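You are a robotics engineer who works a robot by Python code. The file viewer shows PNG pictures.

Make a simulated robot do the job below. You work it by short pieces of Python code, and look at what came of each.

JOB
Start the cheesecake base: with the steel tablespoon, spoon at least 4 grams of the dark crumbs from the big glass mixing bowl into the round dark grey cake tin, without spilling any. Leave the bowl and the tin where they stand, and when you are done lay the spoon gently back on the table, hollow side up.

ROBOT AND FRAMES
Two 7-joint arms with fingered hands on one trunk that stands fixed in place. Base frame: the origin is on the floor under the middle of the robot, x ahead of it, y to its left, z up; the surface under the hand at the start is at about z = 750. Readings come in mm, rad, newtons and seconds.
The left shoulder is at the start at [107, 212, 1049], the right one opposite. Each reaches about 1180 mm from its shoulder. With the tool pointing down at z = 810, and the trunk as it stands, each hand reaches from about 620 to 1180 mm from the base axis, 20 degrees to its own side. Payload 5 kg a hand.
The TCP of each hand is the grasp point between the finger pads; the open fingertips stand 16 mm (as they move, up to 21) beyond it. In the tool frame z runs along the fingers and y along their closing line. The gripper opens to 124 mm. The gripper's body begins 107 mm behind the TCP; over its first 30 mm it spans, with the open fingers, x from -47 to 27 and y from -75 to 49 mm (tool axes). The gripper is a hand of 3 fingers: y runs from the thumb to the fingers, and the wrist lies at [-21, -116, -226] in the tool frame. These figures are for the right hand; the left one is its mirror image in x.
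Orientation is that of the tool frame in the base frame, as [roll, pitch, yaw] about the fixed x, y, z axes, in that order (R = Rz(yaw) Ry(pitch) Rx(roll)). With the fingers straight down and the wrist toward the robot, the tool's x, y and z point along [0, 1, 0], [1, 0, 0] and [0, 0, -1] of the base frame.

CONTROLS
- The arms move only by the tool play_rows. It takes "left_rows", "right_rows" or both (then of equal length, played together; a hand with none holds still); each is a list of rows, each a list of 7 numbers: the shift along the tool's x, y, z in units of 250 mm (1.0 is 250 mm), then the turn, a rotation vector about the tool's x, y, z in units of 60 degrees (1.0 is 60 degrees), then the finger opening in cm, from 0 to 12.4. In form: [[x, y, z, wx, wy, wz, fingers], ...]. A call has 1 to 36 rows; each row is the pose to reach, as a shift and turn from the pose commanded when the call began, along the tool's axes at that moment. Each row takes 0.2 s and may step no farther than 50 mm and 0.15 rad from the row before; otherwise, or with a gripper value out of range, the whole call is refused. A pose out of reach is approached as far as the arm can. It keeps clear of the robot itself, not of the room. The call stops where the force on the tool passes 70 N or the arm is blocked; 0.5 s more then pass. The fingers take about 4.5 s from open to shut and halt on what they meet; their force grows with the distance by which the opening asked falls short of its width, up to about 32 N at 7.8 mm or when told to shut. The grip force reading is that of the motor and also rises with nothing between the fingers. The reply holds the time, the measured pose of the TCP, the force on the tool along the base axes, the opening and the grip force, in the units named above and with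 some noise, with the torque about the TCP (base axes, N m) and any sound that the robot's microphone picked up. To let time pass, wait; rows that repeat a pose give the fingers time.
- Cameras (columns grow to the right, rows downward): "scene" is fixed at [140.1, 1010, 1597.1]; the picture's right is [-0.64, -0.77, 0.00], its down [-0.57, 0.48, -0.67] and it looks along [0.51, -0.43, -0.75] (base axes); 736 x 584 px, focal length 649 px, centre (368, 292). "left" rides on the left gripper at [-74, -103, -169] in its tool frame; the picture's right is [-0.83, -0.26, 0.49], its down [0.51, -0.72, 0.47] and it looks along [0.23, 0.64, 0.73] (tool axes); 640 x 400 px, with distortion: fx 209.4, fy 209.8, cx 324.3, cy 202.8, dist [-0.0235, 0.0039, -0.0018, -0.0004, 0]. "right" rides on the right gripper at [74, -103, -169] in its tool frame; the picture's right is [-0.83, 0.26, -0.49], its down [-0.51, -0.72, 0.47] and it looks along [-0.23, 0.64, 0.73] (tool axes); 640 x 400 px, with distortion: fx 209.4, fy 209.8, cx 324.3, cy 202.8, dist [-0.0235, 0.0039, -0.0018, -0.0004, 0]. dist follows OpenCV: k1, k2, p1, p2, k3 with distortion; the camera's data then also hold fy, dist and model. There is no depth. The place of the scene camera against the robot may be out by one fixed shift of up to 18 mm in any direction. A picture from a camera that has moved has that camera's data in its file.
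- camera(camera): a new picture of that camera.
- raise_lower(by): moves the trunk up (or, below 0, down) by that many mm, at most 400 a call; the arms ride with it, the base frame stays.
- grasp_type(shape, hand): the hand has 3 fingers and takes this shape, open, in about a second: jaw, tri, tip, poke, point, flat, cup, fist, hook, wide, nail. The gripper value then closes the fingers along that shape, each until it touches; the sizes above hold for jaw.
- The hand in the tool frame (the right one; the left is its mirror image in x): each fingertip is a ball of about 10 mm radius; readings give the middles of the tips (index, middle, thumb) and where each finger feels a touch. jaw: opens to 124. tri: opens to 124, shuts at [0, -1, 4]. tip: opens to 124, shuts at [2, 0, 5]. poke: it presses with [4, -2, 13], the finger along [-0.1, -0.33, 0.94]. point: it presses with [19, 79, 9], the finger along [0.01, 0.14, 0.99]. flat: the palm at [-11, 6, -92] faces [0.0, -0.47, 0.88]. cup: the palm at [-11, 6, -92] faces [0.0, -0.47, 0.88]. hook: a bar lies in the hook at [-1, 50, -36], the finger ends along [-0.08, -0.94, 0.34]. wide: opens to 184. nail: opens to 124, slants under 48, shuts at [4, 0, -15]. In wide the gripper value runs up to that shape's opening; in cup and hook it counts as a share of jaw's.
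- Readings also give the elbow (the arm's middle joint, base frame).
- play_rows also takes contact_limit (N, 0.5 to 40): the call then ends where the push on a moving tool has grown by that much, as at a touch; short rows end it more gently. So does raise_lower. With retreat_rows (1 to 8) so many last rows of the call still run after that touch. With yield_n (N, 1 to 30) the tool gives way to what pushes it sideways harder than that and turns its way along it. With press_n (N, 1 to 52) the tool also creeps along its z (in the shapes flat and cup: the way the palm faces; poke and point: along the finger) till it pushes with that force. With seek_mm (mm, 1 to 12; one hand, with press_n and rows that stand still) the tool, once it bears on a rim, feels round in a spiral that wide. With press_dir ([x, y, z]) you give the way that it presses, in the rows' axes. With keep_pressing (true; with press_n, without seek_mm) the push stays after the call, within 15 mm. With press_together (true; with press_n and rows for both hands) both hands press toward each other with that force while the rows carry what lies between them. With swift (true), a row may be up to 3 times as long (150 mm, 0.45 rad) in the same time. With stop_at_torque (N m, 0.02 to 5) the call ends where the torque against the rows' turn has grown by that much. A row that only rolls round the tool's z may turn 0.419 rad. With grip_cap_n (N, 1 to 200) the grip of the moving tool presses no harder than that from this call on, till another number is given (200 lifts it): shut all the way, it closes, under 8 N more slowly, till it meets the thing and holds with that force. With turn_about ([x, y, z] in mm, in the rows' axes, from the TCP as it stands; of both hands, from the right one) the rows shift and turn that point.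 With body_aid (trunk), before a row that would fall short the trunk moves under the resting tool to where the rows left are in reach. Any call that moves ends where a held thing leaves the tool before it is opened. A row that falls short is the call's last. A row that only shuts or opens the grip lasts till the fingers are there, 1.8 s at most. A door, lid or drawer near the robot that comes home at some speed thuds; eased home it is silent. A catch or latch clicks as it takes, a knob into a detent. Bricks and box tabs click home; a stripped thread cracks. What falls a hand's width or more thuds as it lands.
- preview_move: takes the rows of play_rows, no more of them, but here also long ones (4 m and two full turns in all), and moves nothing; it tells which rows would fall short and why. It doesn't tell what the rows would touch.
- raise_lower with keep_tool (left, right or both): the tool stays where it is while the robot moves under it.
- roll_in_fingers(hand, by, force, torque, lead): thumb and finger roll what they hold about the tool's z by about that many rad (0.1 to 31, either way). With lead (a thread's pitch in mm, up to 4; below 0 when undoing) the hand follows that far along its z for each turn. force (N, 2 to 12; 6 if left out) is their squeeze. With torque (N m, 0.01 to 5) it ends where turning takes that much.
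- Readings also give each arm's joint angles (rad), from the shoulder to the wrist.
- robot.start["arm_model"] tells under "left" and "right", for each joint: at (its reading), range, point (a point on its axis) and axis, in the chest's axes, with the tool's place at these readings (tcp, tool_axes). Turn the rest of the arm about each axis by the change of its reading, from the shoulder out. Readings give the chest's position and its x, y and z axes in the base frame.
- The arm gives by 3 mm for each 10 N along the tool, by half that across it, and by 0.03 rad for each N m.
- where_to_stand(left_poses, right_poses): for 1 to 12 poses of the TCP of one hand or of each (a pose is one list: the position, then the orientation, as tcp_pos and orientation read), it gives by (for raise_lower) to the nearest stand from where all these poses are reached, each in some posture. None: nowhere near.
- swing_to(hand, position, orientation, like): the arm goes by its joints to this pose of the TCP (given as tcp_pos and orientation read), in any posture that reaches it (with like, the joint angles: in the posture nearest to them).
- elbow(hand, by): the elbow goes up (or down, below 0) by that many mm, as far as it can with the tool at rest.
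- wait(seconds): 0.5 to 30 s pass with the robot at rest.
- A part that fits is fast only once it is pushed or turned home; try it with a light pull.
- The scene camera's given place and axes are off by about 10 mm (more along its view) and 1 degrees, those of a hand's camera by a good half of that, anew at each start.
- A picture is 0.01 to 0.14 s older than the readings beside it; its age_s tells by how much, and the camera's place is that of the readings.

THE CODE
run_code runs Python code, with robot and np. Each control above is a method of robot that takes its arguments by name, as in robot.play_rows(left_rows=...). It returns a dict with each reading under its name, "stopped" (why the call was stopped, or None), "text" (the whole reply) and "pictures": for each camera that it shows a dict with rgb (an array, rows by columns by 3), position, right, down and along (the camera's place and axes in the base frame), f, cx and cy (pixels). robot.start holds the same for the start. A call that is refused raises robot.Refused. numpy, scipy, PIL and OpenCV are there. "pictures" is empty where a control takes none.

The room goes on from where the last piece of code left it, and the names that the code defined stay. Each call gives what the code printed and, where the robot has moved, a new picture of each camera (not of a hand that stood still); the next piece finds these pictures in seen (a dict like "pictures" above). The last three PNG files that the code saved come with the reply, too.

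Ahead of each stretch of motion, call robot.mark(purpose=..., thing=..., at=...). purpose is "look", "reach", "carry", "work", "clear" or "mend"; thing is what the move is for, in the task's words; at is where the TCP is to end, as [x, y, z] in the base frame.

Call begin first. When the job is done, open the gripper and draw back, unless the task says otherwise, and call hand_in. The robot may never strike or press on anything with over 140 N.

Request:
begin()

```text
The code runs in /workdir/runs/start0.
t: 0.0
left_tcp_pos: [412.2, 553.1, 1031.1]
left_orientation: [3.141, -0.001, 1.571]
left_contact_force: [0.5, 0.3, -1.4]
left_torque: [0.0, 0.01, 0.01]
left_opening: 123.3
left_grasp_force: 0.0
left_shape: jaw
left_fingertips: [[-8.6, 70.7, 4.8], [16.3, 70.7, 5.0], [0.4, -72.6, 1.6]]
left_joint angles: [0.293, 1.15, 1.316, 2.262, 1.566, -1.908, 0.3]
left_elbow: [54.6, 661.3, 892.4]
right_tcp_pos: [720.2, 94.2, 1029.8]
right_orientation: [3.142, -0.001, 1.572]
right_contact_force: [-0.1, -0.8, 0.0]
right_torque: [0.01, 0.03, -0.03]
right_opening: 123.7
right_grasp_force: 0.1
right_shape: jaw
right_fingertips: [[9.2, 71.2, 4.0], [-16.7, 71.1, 5.2], [-0.1, -72.3, 2.2]]
right_joint angles: [2.412, 0.37, -1.325, 1.861, -1.976, 1.747, -1.744]
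right_elbow: [558.2, -349.6, 1137.3]
trunk travel left (down, up): [-238.0, 326.0]
chest position: [90.5, 0.0, 1061.2]
chest axes: [[0.7879, 0.0003, -0.6158], [-0.0004, 1.0, 0.0], [0.6158, 0.0002, 0.7879]]
at 0 s; pictures: scene, right, left
```

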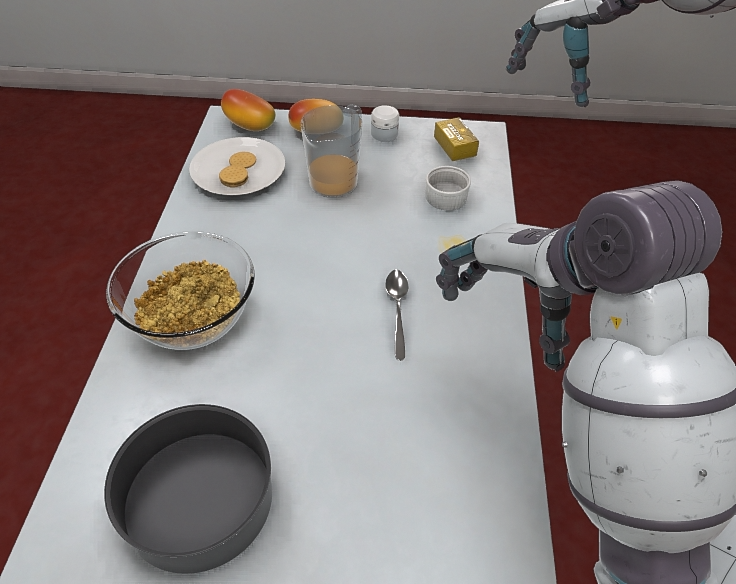

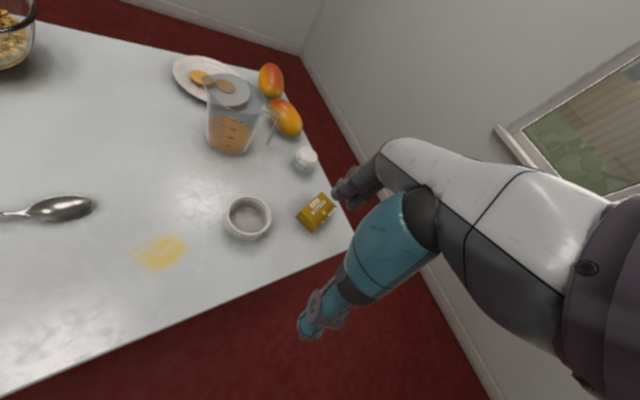

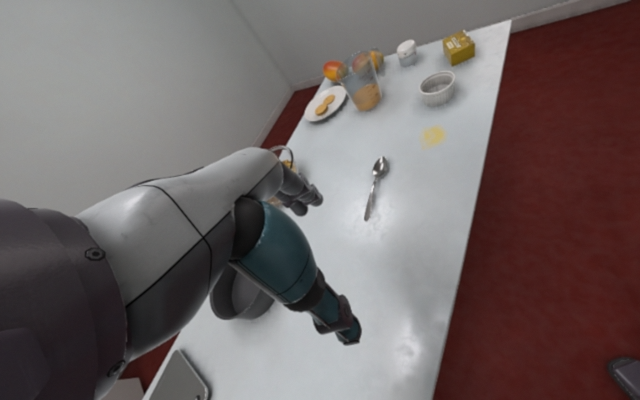

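```python
import numpy as np, cv2
from PIL import Image
S=robot.start
print(S.keys())
for k,p in S['pictures'].items():
    print(k,{a:(np.round(b,4).tolist() if not isinstance(b,str) else b) for a,b in p.items() if a!='rgb'})
print(S['arm_model'])
def save(p,name,box=None,s=3):
    im=Image.fromarray(p['rgb'])
    if box: im=im.crop(box)
    im=im.resize((im.width*s,im.height*s),Image.BICUBIC); im.save(name)
P=S['pictures']
save(P['scene'],'a.png',(360,250,440,380),8)
save(P['scene'],'b.png',(80,210,300,590),3)
save(P['left'],'c.png',(340,140,420,240),8)
```

```text
dict_keys(['stopped', 'text', 't', 'left_tcp_pos', 'left_orientation', 'left_contact_force', 'left_torque', 'left_opening', 'left_grasp_force', 'left_shape', 'left_fingertips', 'left_joint angles', 'left_elbow', 'right_tcp_pos', 'right_orientation', 'right_contact_force', 'right_torque', 'right_opening', 'right_grasp_force', 'right_shape', 'right_fingertips', 'right_joint angles', 'right_elbow', 'trunk travel left (down, up)', 'chest position', 'chest axes', 'pictures', 'arm_model'])
scene {'position': [140.1, 1010.0, 1597.1], 'right': [-0.6381, -0.7699, 0.0], 'down': [-0.5742, 0.4759, -0.6662], 'along': [0.5129, -0.4251, -0.7458], 'f': 648.7, 'cx': 368.0, 'cy': 292.0, 'age_s': 0.027}
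right {'position': [617.2, 168.0, 1196.4], 'right': [0.261, -0.8295, 0.4939], 'down': [-0.7208, -0.5078, -0.4719], 'along': [0.6422, -0.2328, -0.7303], 'f': 209.4, 'cx': 324.3, 'cy': 202.8, 'fy': 209.8, 'dist': [-0.0235, 0.0039, -0.0018, -0.0004, 0.0], 'model': 'radial', 'age_s': 0.05}
left {'position': [308.5, 480.6, 1199.9], 'right': [-0.2617, -0.8305, -0.4917], 'down': [-0.7217, 0.5066, -0.4717], 'along': [0.6409, 0.2314, -0.7319], 'f': 209.4, 'cx': 324.3, 'cy': 202.8, 'fy': 209.8, 'dist': [-0.0235, 0.0039, -0.0018, -0.0004, 0.0], 'model': 'radial', 'age_s': 0.05}
{'left': {'at': [0.29304, 1.15104, 1.31528, 2.26247, 1.56486, -1.90677, 0.30002], 'range': [[-1.15192, 2.96706], [-0.40143, 2.56563], [-2.56563, 2.56563], [0.03491, 2.51327], [-2.86234, 2.86234], [-2.00713, 2.00713], [-3.00197, 3.00197]], 'point': [[20.0, 128.0, 0.0], [20.0, 211.7, 0.0], [36.9, 342.8, -56.0], [75.8, 662.7, -153.7], [66.7, 657.6, -8.3], [41.1, 573.9, 279.0], [94.3, 573.9, 264.8]], 'axis': [[0.0, -1.0, 0.0], [0.9574, 0.0, 0.2888], [-0.1177, -0.9132, 0.3902], [0.993, -0.103, 0.0585], [0.0853, 0.2787, -0.9566], [-0.0763, -0.9554, -0.2852], [-0.966, 0.0, 0.2586]], 'slides': [False, False, False, False, False, False, False], 'tcp': [271.2, 552.6, 172.6], 'tool_axes': [[-0.0001, 1.0, -0.0003], [0.7878, 0.0002, 0.6159], [0.6159, -0.0002, -0.7878]]}, 'right': {'at': [2.41135, 0.37088, -1.32436, 1.85982, -1.97554, 1.74777, -1.74411], 'range': [[-1.15192, 2.96706], [-0.40143, 2.56563], [-2.56563, 2.56563], [0.03491, 2.51327], [-2.86234, 2.86234], [-2.00713, 2.00713], [-3.00197, 3.00197]], 'point': [[20.0, -127.9, 0.0], [20.0, -211.7, 0.0], [109.2, -263.7, 99.7], [319.3, -352.6, 347.4], [323.3, -218.8, 405.2], [285.3, 72.3, 468.0], [338.4, 72.4, 453.9]], 'axis': [[0.0, -1.0, 0.0], [0.745, 0.0, -0.667],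 [0.6217, -0.3624, 0.6944], [-0.7815, -0.2274, 0.581], [-0.1267, 0.9697, 0.2091], [-0.2538, 0.1721, -0.9518], [0.9662, 0.0002, -0.2576]], 'slides': [False, False, False, False, False, False, False], 'tcp': [515.5, 93.7, 361.9], 'tool_axes': [[-0.0003, 1.0, -0.0003], [0.7872, 0.0004, 0.6166], [0.6166, -0.0001, -0.7872]]}}
at 0 s; pictures: a.png, b.png, c.png
```

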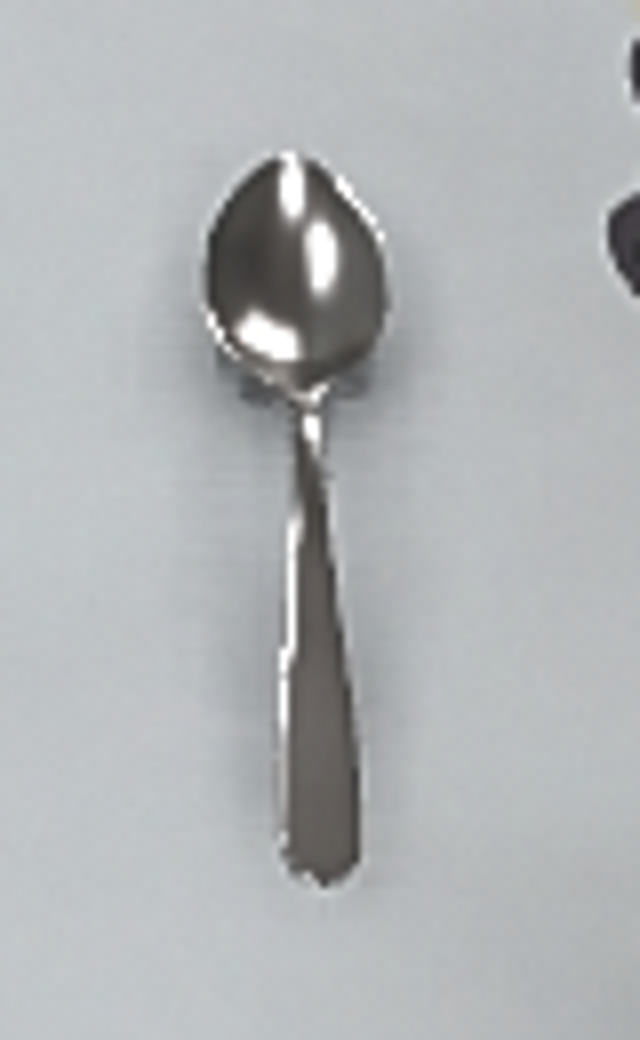

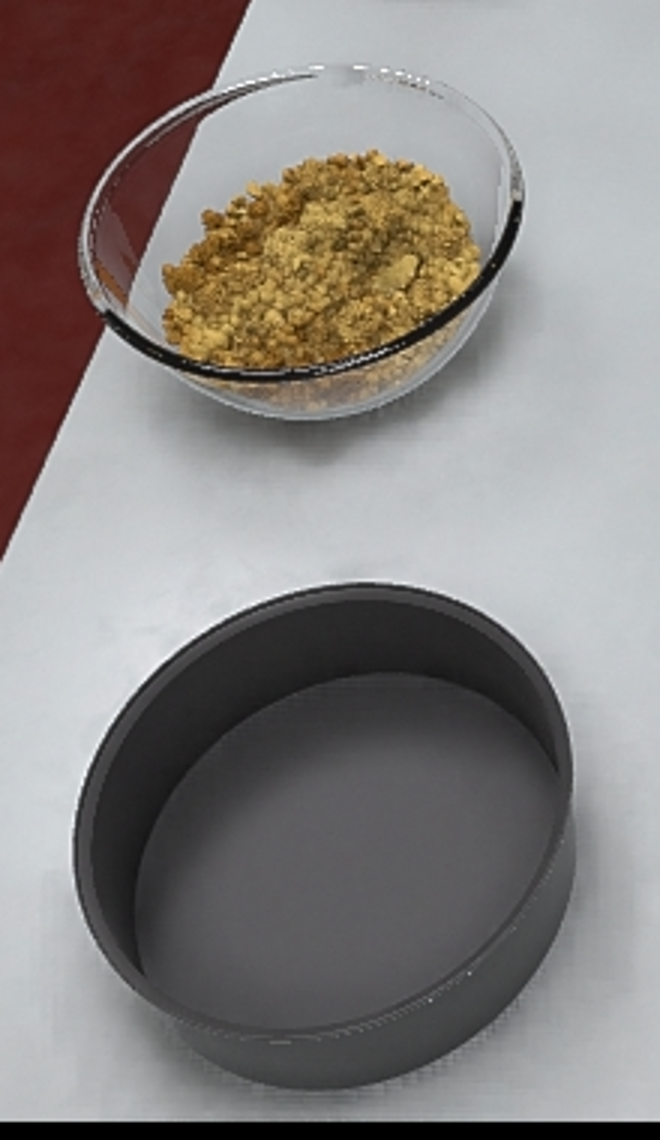

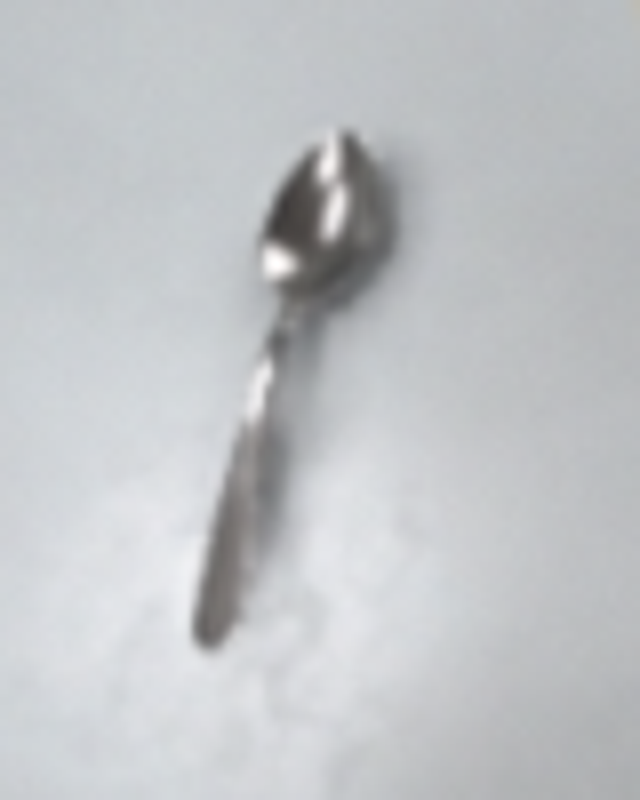

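```python
from scipy.spatial.transform import Rotation as Rot
from scipy.optimize import least_squares
np.set_printoptions(precision=3,suppress=True,linewidth=160)
def KD(p):
    K=np.array([[p['f'],0,p['cx']],[0,p.get('fy',p['f']),p['cy']],[0,0,1.]])
    return K,np.array(p.get('dist',[0]*5),float)
def Rc(p): return np.array([p['right'],p['down'],p['along']],float)
def ray(p,u,v):
    K,D=KD(p)
    x=cv2.undistortPointsIter(np.array([[[u,v]]],float),K,D,None,None,(3,100,1e-9)).ravel()
    d=Rc(p).T@np.array([x[0],x[1],1]); return np.array(p['position'],float),d/np.linalg.norm(d)
def onz(p,u,v,z):
    o,d=ray(p,u,v); return o+d*(z-o[2])/d[2]
def proj(p,X):
    K,D=KD(p); X=np.atleast_2d(X).astype(float)
    Y=(X-np.array(p['position']))@Rc(p).T
    return cv2.projectPoints(Y,np.zeros(3),np.zeros(3),K,D)[0].reshape(-1,2)
def tri(*obs):
    A=np.zeros((3,3));b=np.zeros(3);rs=[ray(*o) for o in obs]
    for o,d in rs:
        M=np.eye(3)-np.outer(d,d);A+=M;b+=M@o
    X=np.linalg.solve(A,b)
    return X,[round(float(np.linalg.norm(np.cross(X-o,d))),1) for o,d in rs]
sc,L,R_=P['scene'],P['left'],P['right']
print('tip',tri((sc,396,268.7),(L,382,155.8),(R_,96,204)))
print('end',tri((sc,400,360),(L,365.3,220.7)))
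print('neck',tri((sc,398,299.5),(L,376,178.5),(R_,27,212)))
for z in (750,760):
  print(onz(sc,396,268.7,z),onz(sc,398,299.5,z),onz(sc,400,360,z))
  print(onz(L,382,155.8,z),onz(L,376,178.5,z),onz(L,365.3,220.7,z))
  print(onz(R_,96,204,z),onz(R_,27,212,z))
print('stain',tri((sc,454,243),(L,433,137),(R_,161,252)))
print('corner',tri((sc,505.5,122),(L,511.5,20)))
for uv in [(505.5,122),(211,106),(0,576),(555,583)]: print(onz(sc,*uv,750))
save(R_,'a.png',(0,0,200,260),4)
save(L,'b.png',(180,20,540,360),3)
save(sc,'c.png',None,2)
```

```text
tip (array([752.928, 421.887, 723.816]), [11.2, 13.3, 8.4])
end (array([615.37 , 546.977, 686.41 ]), [4.4, 4.4])
neck (array([694.051, 471.686, 724.234]), [9.5, 11.8, 5.6])
[733.858 452.1   750.   ] [676.072 498.253 750.   ] [577.583 580.867 750.   ]
[739.846 414.668 750.   ] [680.093 462.195 750.   ] [581.88  538.532 750.   ]
[737.227 406.951 750.   ] [684.987 457.344 750.   ]
[726.849 458.686 760.   ] [669.745 504.294 760.   ] [572.418 585.933 760.   ]
[730.259 416.133 760.   ] [671.834 462.604 760.   ] [575.803 537.244 760.   ]
[734.538 401.598 760.   ] [683.468 450.862 760.   ]
stain (array([728.23 , 284.933, 716.604]), [14.9, 12.2, 8.5])
corner (array([ 989.006, -148.229,  690.523]), [16.7, 16.7])
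[923.297 -47.374 750.   ]
[1410.445  437.074  750.   ]
[ 649.198 1189.636  750.   ]
[197.978 658.434 750.   ]
at 0 s; pictures: a.png, b.png, c.png
```

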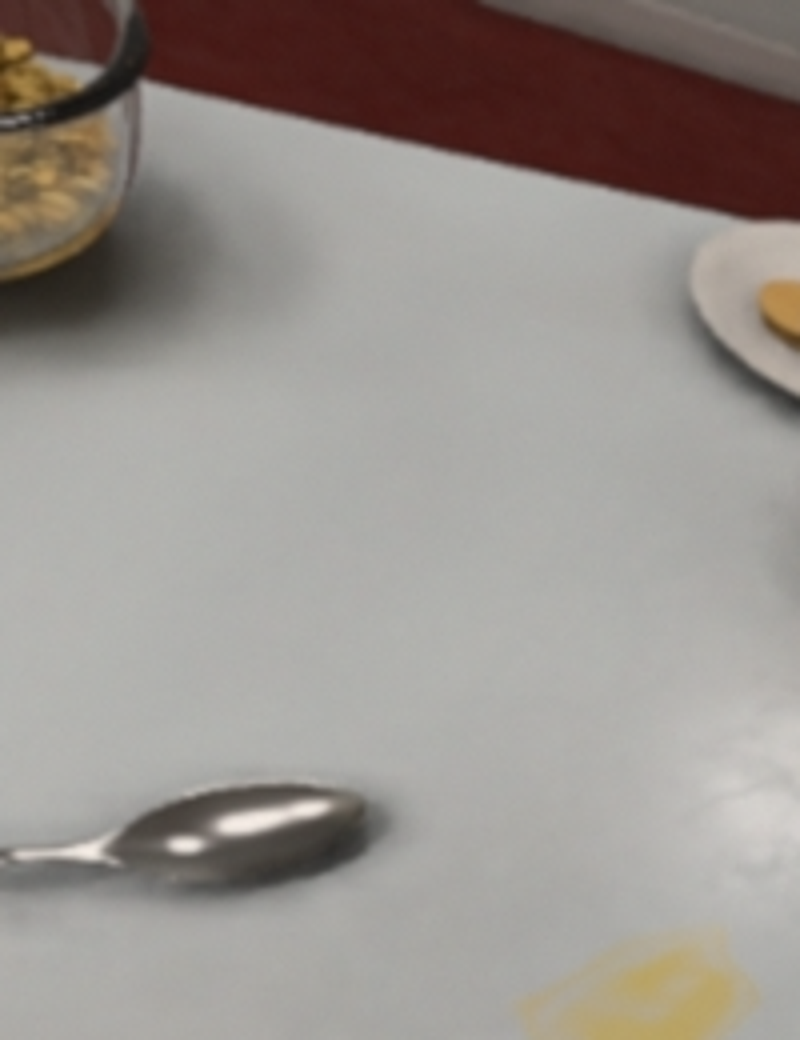

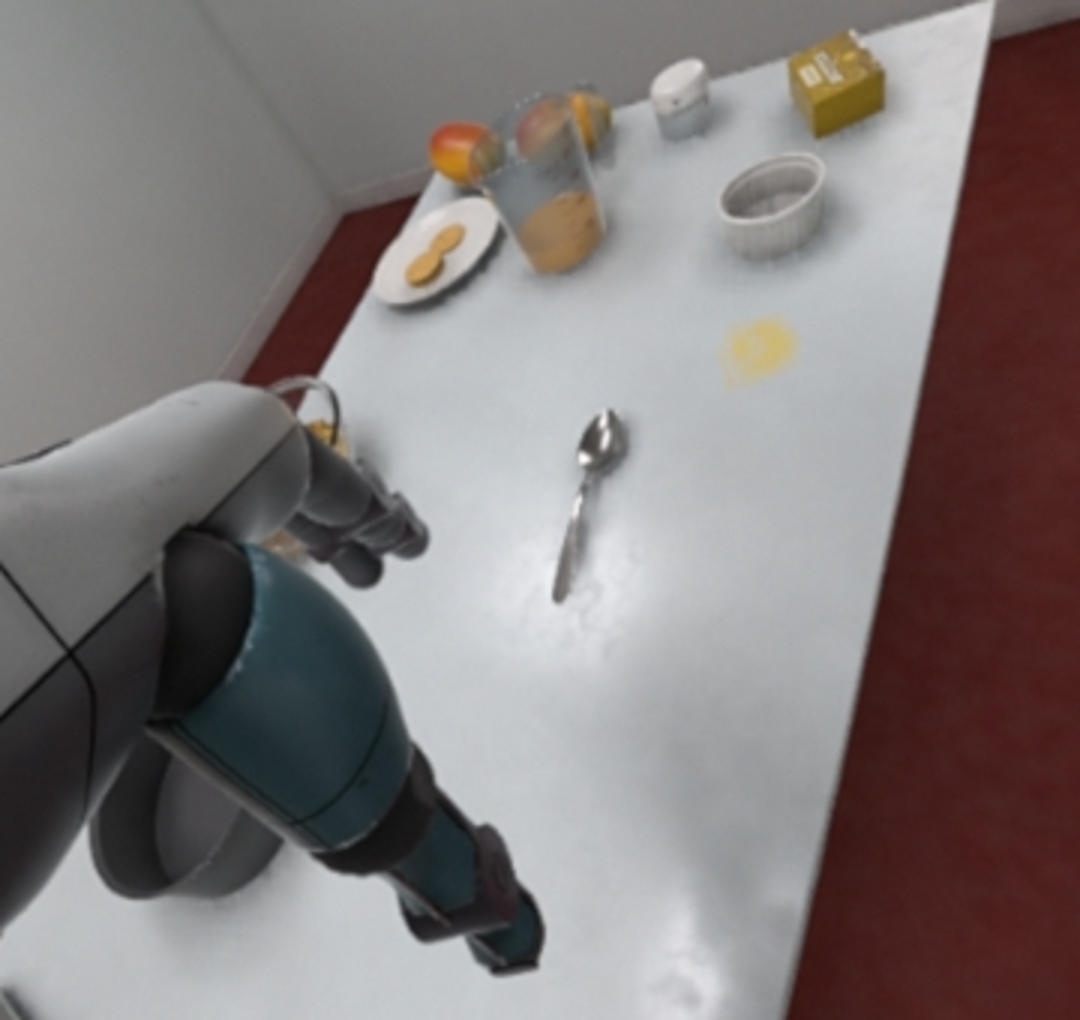

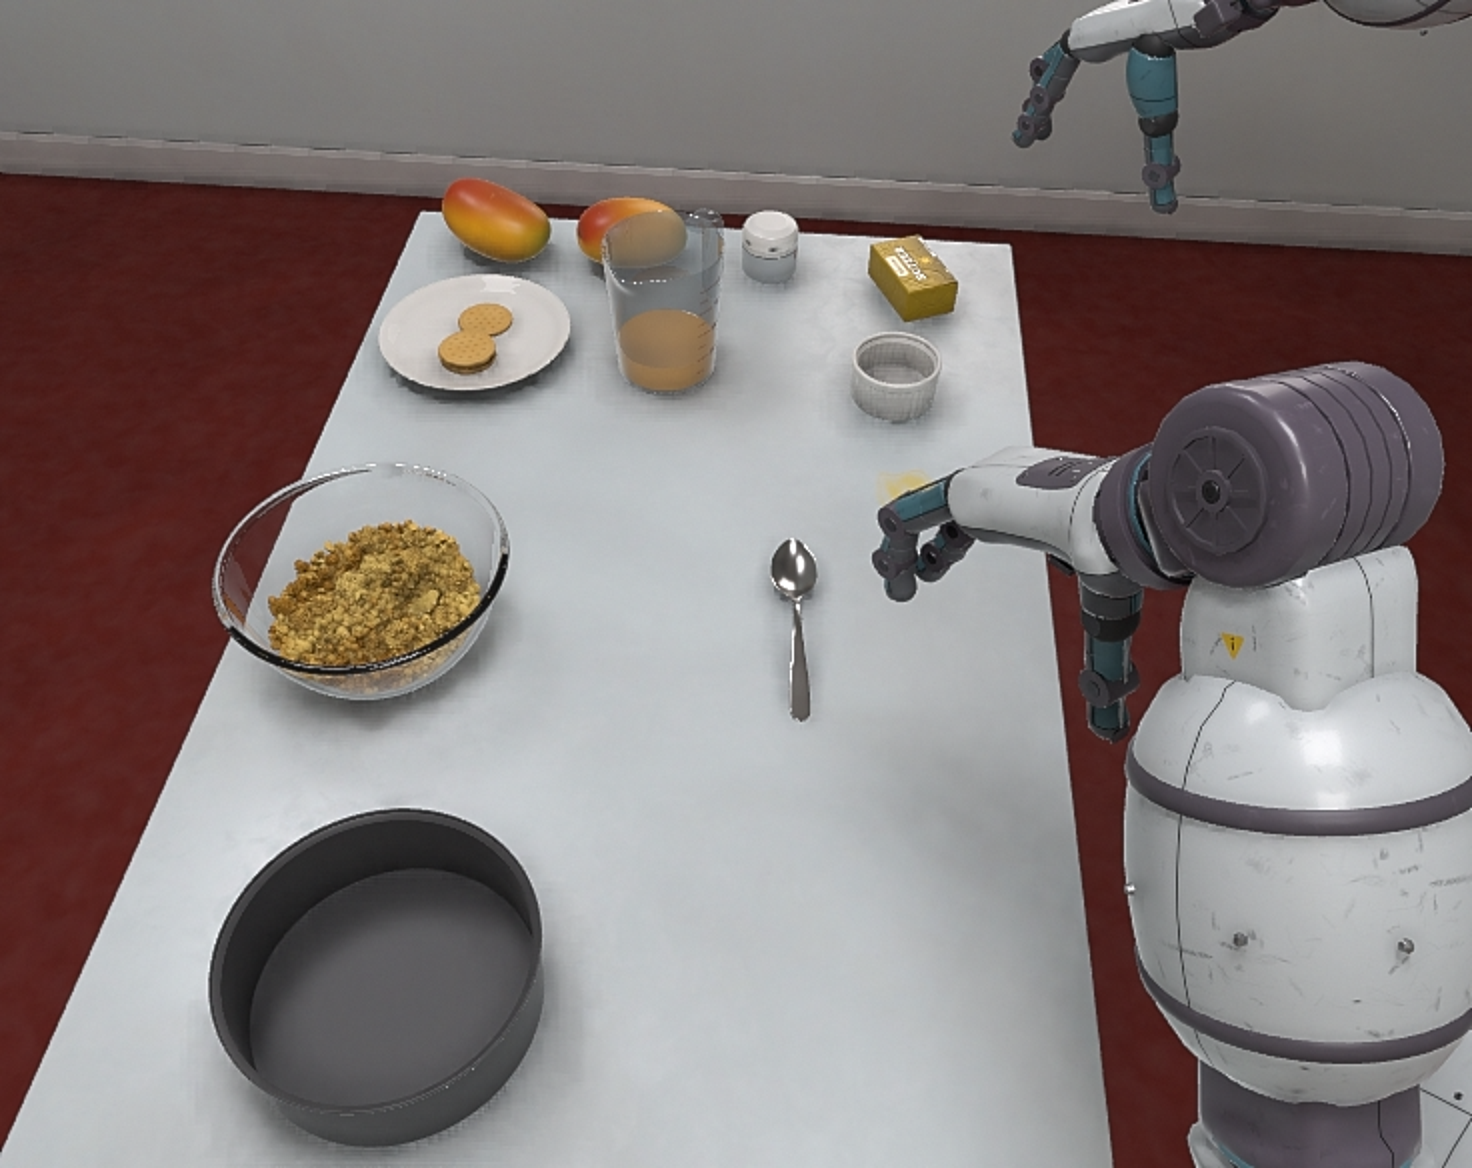

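```python
def pose(r,h='left'):
    return np.array(r[h+'_tcp_pos'],float),Rot.from_euler('xyz',r[h+'_orientation']).as_matrix()
def tips(r,h='left'):
    t,R=pose(r,h); return np.array(r[h+'_fingertips'])@R.T+t
from PIL import ImageDraw
def view(p,name,box,s=4,pts=(),lines=(),grid=0):
    im=Image.fromarray(p['rgb']).crop(box)
    im=im.resize((im.width*s,im.height*s),Image.BICUBIC); d=ImageDraw.Draw(im)
    f=lambda q:((q[0]+.5-box[0])*s,(q[1]+.5-box[1])*s)
    if grid:
        for x in range((box[0]//grid+1)*grid,box[2],grid):
            a=f((x,0))[0]; d.line([(a,0),(a,8)],fill='cyan'); d.text((a+2,8),str(x),fill='cyan')
            for y in range((box[1]//grid+1)*grid,box[3],grid):
                q=f((x,y)); d.ellipse([q[0]-1,q[1]-1,q[0]+1,q[1]+1],fill='cyan')
        for y in range((box[1]//grid+1)*grid,box[3],grid):
            a=f((0,y))[1]; d.line([(0,a),(8,a)],fill='cyan'); d.text((10,a-4),str(y),fill='cyan')
    for q in pts:
        x,y=f(q); d.ellipse([x-3,y-3,x+3,y+3],outline='red')
    for l in lines: d.line([f(q) for q in l],fill='lime')
    im.save(name)
for h in ('left','right'): print(proj(sc,tips(S,h)),proj(P[h],tips(S,h)))
view(sc,'a.png',(420,230,600,390),6,proj(sc,tips(S)),grid=10)
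view(sc,'b.png',(490,20,620,120),8,proj(sc,tips(S,'right')),grid=10)
view(L,'c.png',(260,160,400,360),5,proj(L,tips(S)),grid=10)
```

```text
[[481.311 261.069]
 [467.052 270.501]
 [570.043 333.78 ]] [[313.247 193.188]
 [296.889 203.671]
 [343.692 324.65 ]]
[[527.889  51.453]
 [537.447  47.496]
 [598.123  81.845]] [[336.544 192.553]
 [353.106 204.01 ]
 [306.188 325.946]]
at 0 s; pictures: a.png, b.png, c.png
```

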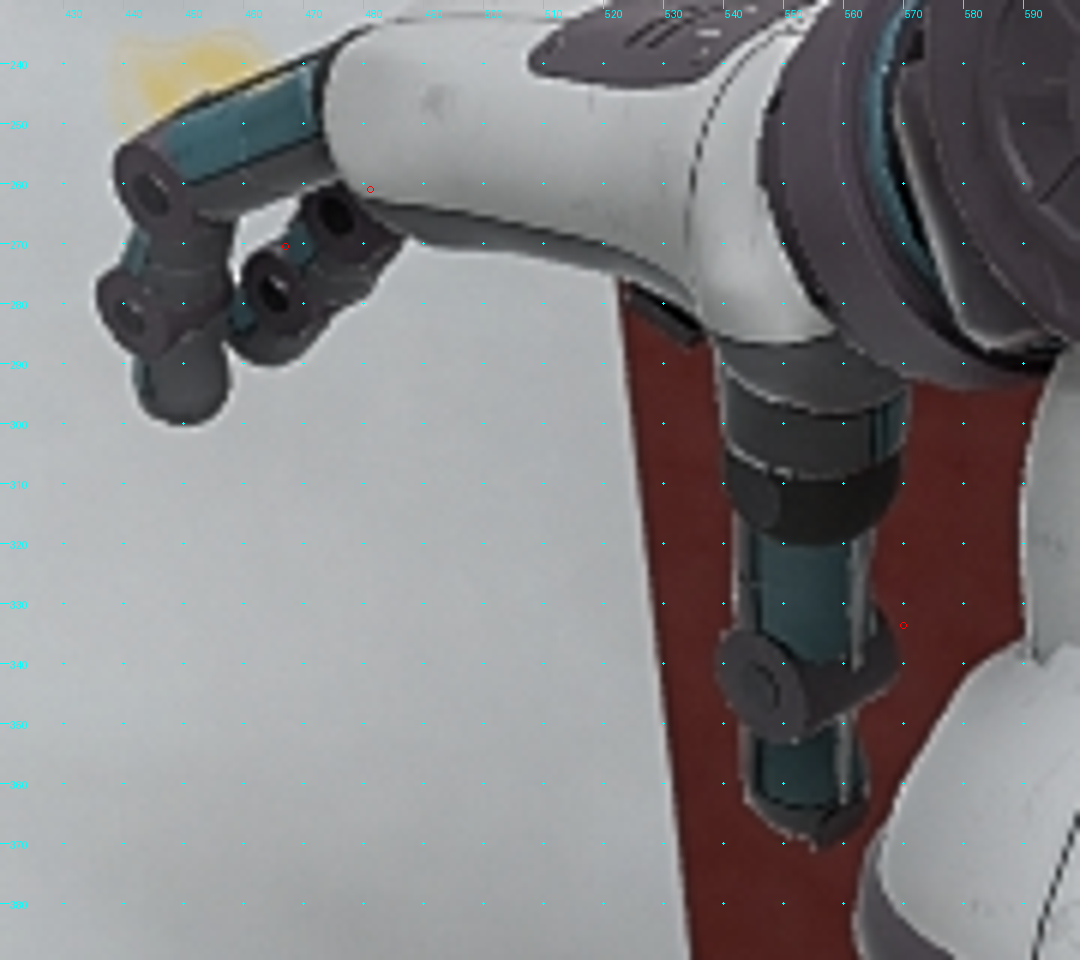

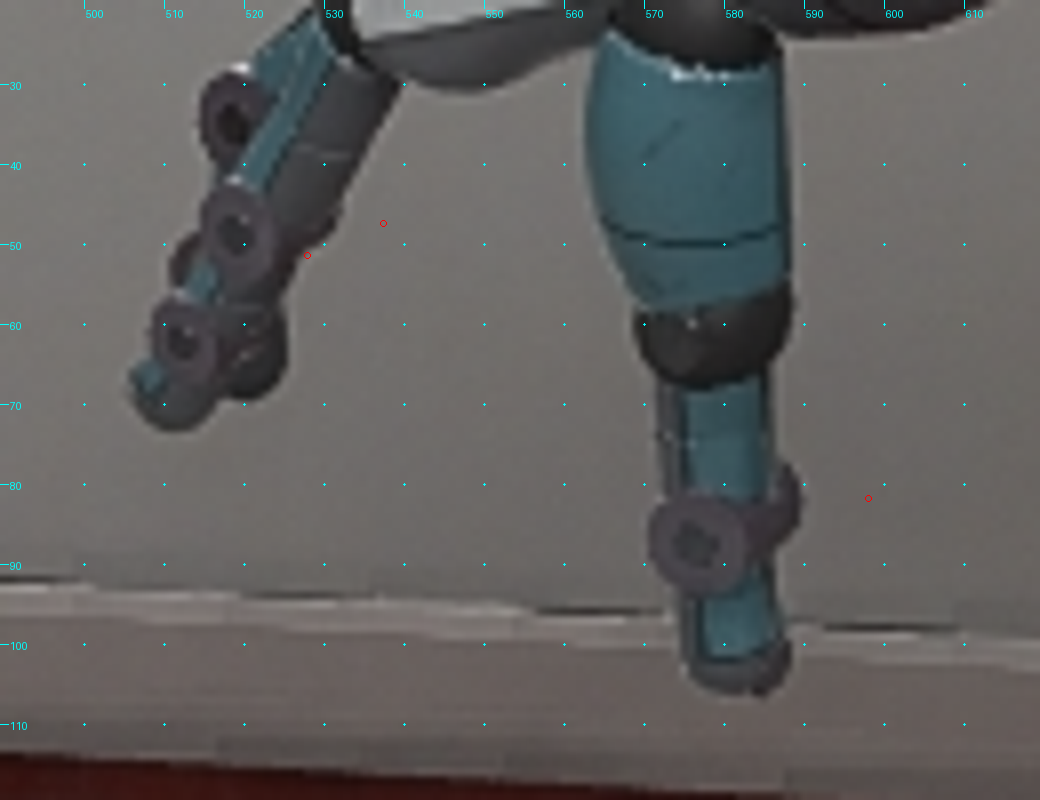

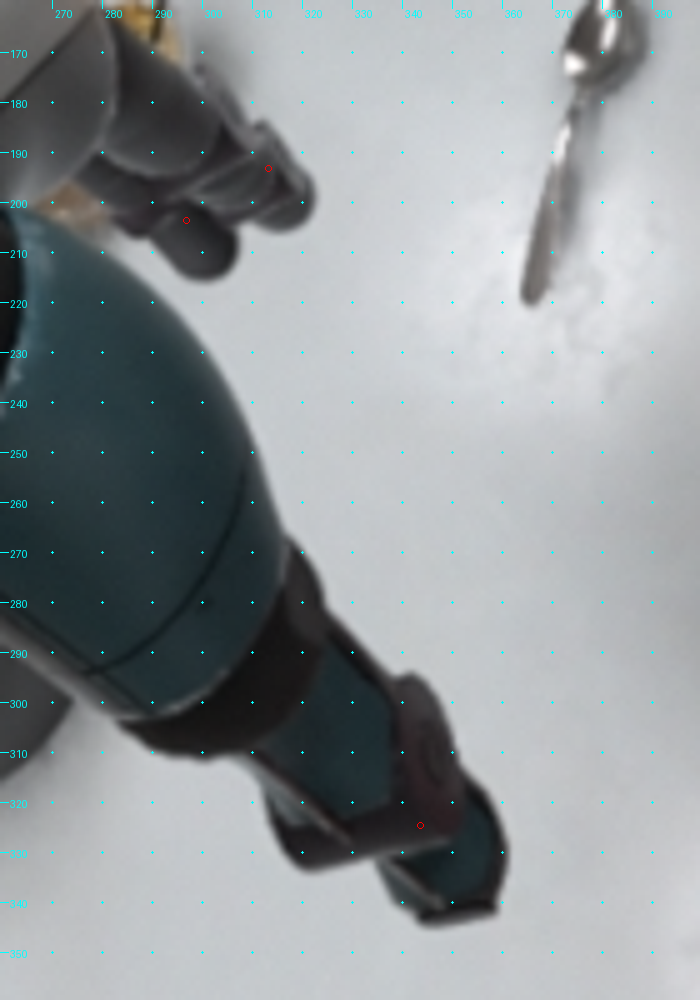

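```python
view(R_,'a.png',(160,40,380,350),4,proj(R_,tips(S,'right')),grid=10)
view(sc,'b.png',(190,80,520,270),4,grid=10)
view(L,'c.png',(290,10,530,160),5,grid=10)
```

```text
at 0 s; pictures: a.png, b.png, c.png
```

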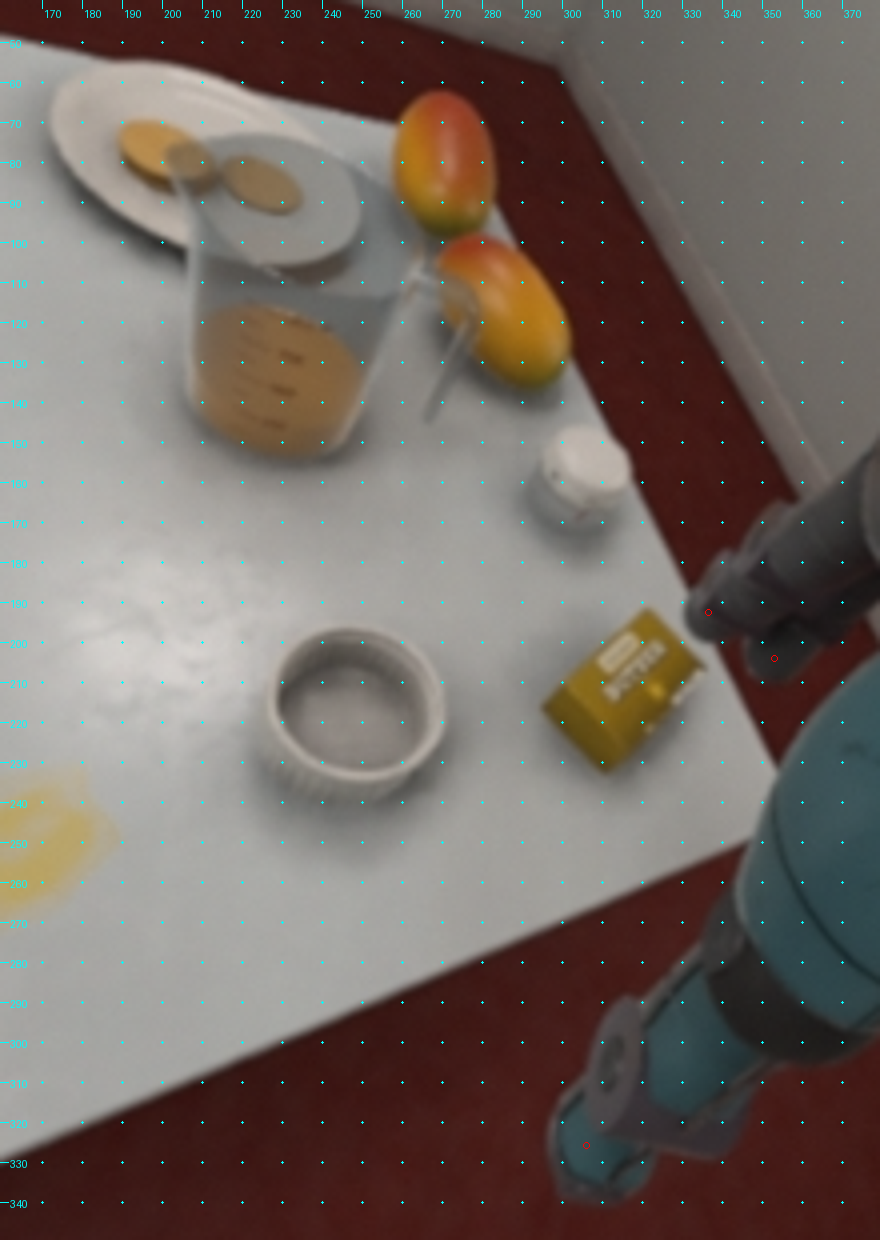

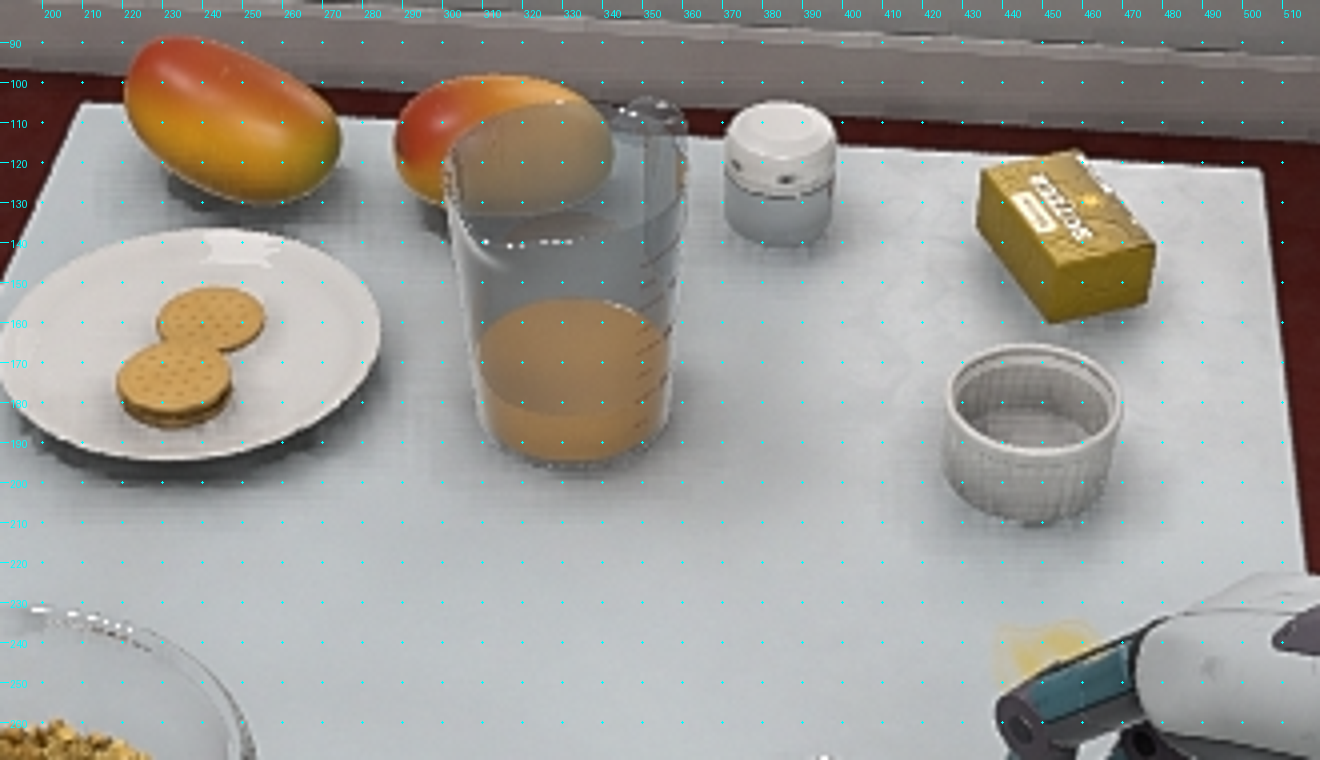

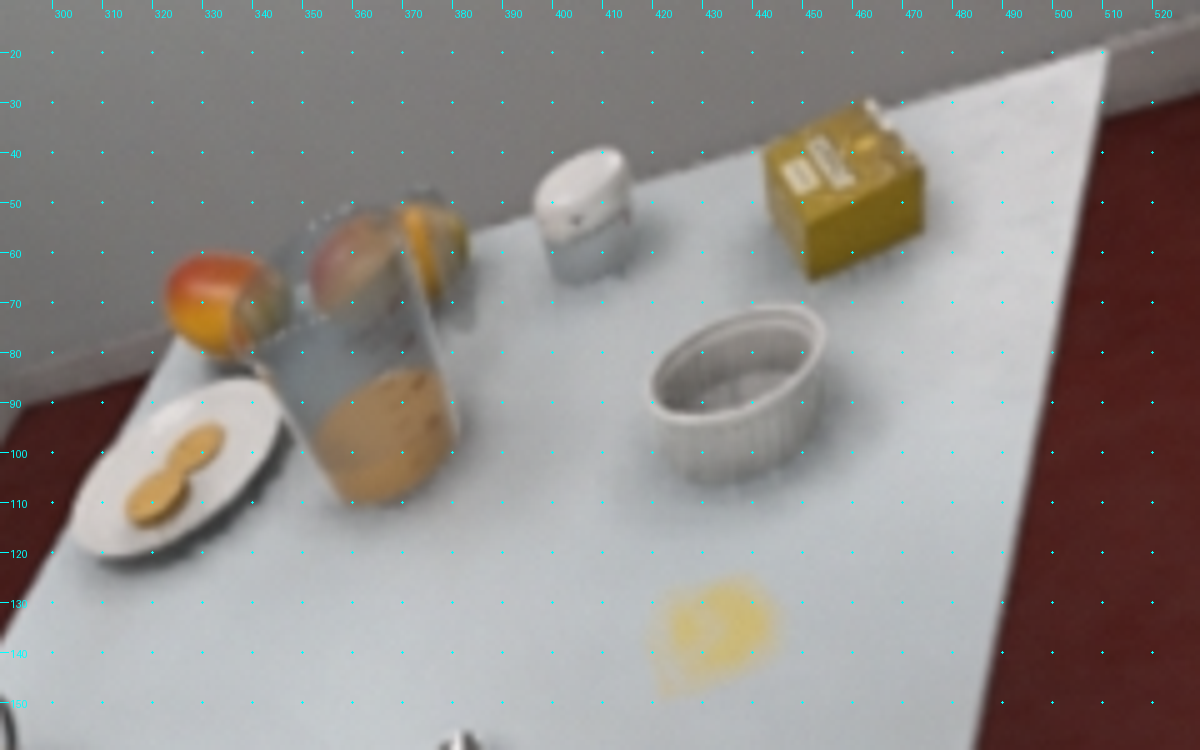

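```python
def corr(p,c):
    q=dict(p); R=Rc(p); U,_,V=np.linalg.svd(R); R=U@V
    q['position']=np.array(p['position'])+R.T@c[:3]
    R2=Rot.from_rotvec(c[3:6]).as_matrix()@R
    q['right'],q['down'],q['along']=R2
    return q
CN=['scene','left','right']
tl,tr=tips(S),tips(S,'right')
known=[('scene',sc,tl[0],(464.5,283)),('scene',sc,tl[1],(449.5,292.5)),('scene',sc,tl[2],(553.5,359)),
('scene',sc,tr[0],(511.3,68)),('scene',sc,tr[1],(520.3,64)),('scene',sc,tr[2],(581.5,99.5)),
('left',L,tl[0],(316,199.3)),('left',L,tl[1],(300.5,209)),('left',L,tl[2],(347.5,330.5)),
('right',R_,tr[0],(337,193)),('right',R_,tr[1],(353,203.5)),('right',R_,tr[2],(309,326))]
feats={'tip':[('scene',sc,(395.8,268.7)),('left',L,(381.7,155.6)),('right',R_,(92,201.5))],
'neck':[('scene',sc,(398,299.5)),('left',L,(376,178.3)),('right',R_,(27,212))],
'end':[('scene',sc,(399.7,360)),('left',L,(365.3,220.7))],
'corner':[('scene',sc,(504.8,121.7)),('left',L,(511.3,19.3))],
'bis1':[('scene',sc,(233,174)),('left',L,(320.5,108.5)),('right',R_,(201,77))],
'bis2':[('scene',sc,(242,159.3)),('left',L,(329,99.3)),('right',R_,(225,85.5))],
'ram':[('scene',sc,(448,179.3)),('left',L,(437,82.3)),('right',R_,(248.7,215.3))],
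'butb':[('scene',sc,(452.3,160)),('left',L,(452,65.7)),('right',R_,(294.7,216.3))],
'butdot':[('scene',sc,(461.8,129.5)),('left',L,(462.5,38.5)),('right',R_,(323.5,212))],
'butlab':[('scene',sc,(447.7,132.5)),('left',L,(449.3,45)),('right',R_,(314,202.3))],
'jar':[('scene',sc,(384.7,112.5)),('left',L,(405.5,45.5)),('right',R_,(306.3,155))],
}
# table edges, subpixel
def edgepts(p,a,b,n=12,w=5):
    from scipy.ndimage import map_coordinates
    g=p['rgb'][:,:,1].astype(float); a=np.array(a,float);b=np.array(b,float)
    t=(b-a)/np.linalg.norm(b-a); nn=np.array([-t[1],t[0]]); out=[]
    for s in np.linspace(0,1,n):
        c=a+(b-a)*s; ss=np.arange(-w,w+.01,.1); q=c+ss[:,None]*nn
        v=map_coordinates(g,[q[:,1],q[:,0]],order=1,mode='nearest'); m=(v[:10].mean()+v[-10:].mean())/2
        out.append(q[np.argmin(abs(v-m))])
    return np.array(out)
E1=[('scene',sc,edgepts(sc,(506,130),(516,220),3)),('scene',sc,edgepts(sc,(525,300),(555,575),5)),('left',L,edgepts(L,(509,40),(434,390),8,8)),('right',R_,edgepts(R_,(10,393),(340,252),8,8))]
E2=[('scene',sc,edgepts(sc,(206,112),(192,144),2)),('scene',sc,edgepts(sc,(100,352),(5,565),5)),('right',R_,edgepts(R_,(50,23),(165,49),4))]
names=list(feats)
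def unpack(x): return {n:x[6*i:6*i+6]*np.array([1,1,1,.001,.001,.001]) for i,n in enumerate(CN)},x[18],x[19:23],x[23:].reshape(-1,3)
def res(x):
    C,zt,ed,X=unpack(x); r=[]
    r+=list(x[0:3]/15)+list(x[3:6]/17)+list(x[6:9]/5)+list(x[9:12]/10)+list(x[12:15]/5)+list(x[15:18]/10)+[(zt-750)/4]
    for n,p,Y,uv in known: r+=list((proj(corr(p,C[n]),Y)[0]-uv)/1.0)
    for k,Y in zip(names,X):
        for n,p,uv in feats[k]: r+=list((proj(corr(p,C[n]),Y)[0]-uv)/0.8)
        if k in('corner','butb'): r.append((Y[2]-zt)/1)
    for E,(a,d) in ((E1,ed[:2]),(E2,ed[2:])):
        for n,p,pts in E:
            q=corr(p,C[n])
            for uv in pts:
                Y=onz(q,*uv,zt); r.append((Y[0]*np.cos(a)+Y[1]*np.sin(a)-d)/2)
    r.append((ed[0]-ed[2])/.001)
    return np.array(r)
x0=np.r_[np.zeros(18),750,.79,600,.79,1290,np.concatenate([tri(*[(p,*uv) for n,p,uv in feats[k]])[0] for k in names])]
sol=least_squares(res,x0,loss='soft_l1',x_scale='jac'); C,zt,ed,X=unpack(sol.x)
print(sol.x[:23]); print(np.round(sol.fun,1))
for k,Y in zip(names,X): print(k,Y)
```

```text
[   7.051  -22.352    8.867   -6.865  -18.677   -2.301   -3.045   -5.251   -3.327   -6.118    0.061   -3.191   -1.511   -2.747   -1.471    9.389   -3.864
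  -10.383  750.939    0.785  581.707    0.785 1284.089]
[ 0.5 -1.5  0.6 -0.4 -1.1 -0.1 -0.6 -1.1 -0.7 -0.6  0.  -0.3 -0.3 -0.5 -0.3  0.9 -0.4 -1.   0.2 -0.2  0.3  0.5  0.6 -0.3 -0.6  0.2 -0.   0.7 -0.1 -0.2 -0.2
 -0.1 -0.4 -0.8  0.2  0.1 -0.2 -0.2 -0.2  0.4  0.4 -0.1 -0.1  0.   0.   1.3  0.3 -0.  -0.6 -2.5 -0.1  1.  -0.7 -0.2  0.6 -0.2 -0.3  0.2  0.6 -0.1  0.1  0.1
 -0.   0.  -0.1 -0.1 -0.4 -0.3 -0.2  0.5  0.1  0.2 -0.9 -0.3  0.1  0.3  0.4  0.1 -0.3  0.1  0.2 -0.2 -0.7 -0.1  0.1  0.3  0.3  0.7  0.2 -0.1 -0.1  0.1  0.
 -0.1  0.  -0.2 -0.   0.3 -0.1 -0.2  0.1  0.5  0.7 -0.3  0.3  0.8 -1.1  0.2  0.2  0.1  0.2  0.   0.1  0.2  0.   0.  -0.1  0.1 -0.   0.  -0.  -0.  -0.2 -0.1
  0.  -0.1 -0.3 -0.3 -0.2 -0.2  0.3 -0.1 -0.1  0.1 -0.1 -0.1  0.1  0.1 -0.2  0.2 -0.1  0.1  0.1]
tip [738.357 410.789 762.214]
neck [686.798 456.653 756.234]
end [588.684 537.275 751.905]
corner [ 939.279 -115.333  750.957]
bis1 [1152.355  491.902  770.102]
bis2 [1195.079  443.406  759.701]
ram [833.803 184.392 794.715]
butb [913.81   86.754 751.141]
butdot [943.889  30.886 789.663]
butlab [954.999  64.164 790.282]
jar [1078.574  137.814  807.839]
at 0 s; pictures: none, as the robot has not moved
```

```python
view(sc,'a.png',(95,220,270,365),7,grid=10)
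view(sc,'b.png',(95,395,285,584),6,grid=10)
view(L,'c.png',(195,135,320,330),6,grid=10)
```

```text
at 0 s; pictures: a.png, b.png, c.png
```

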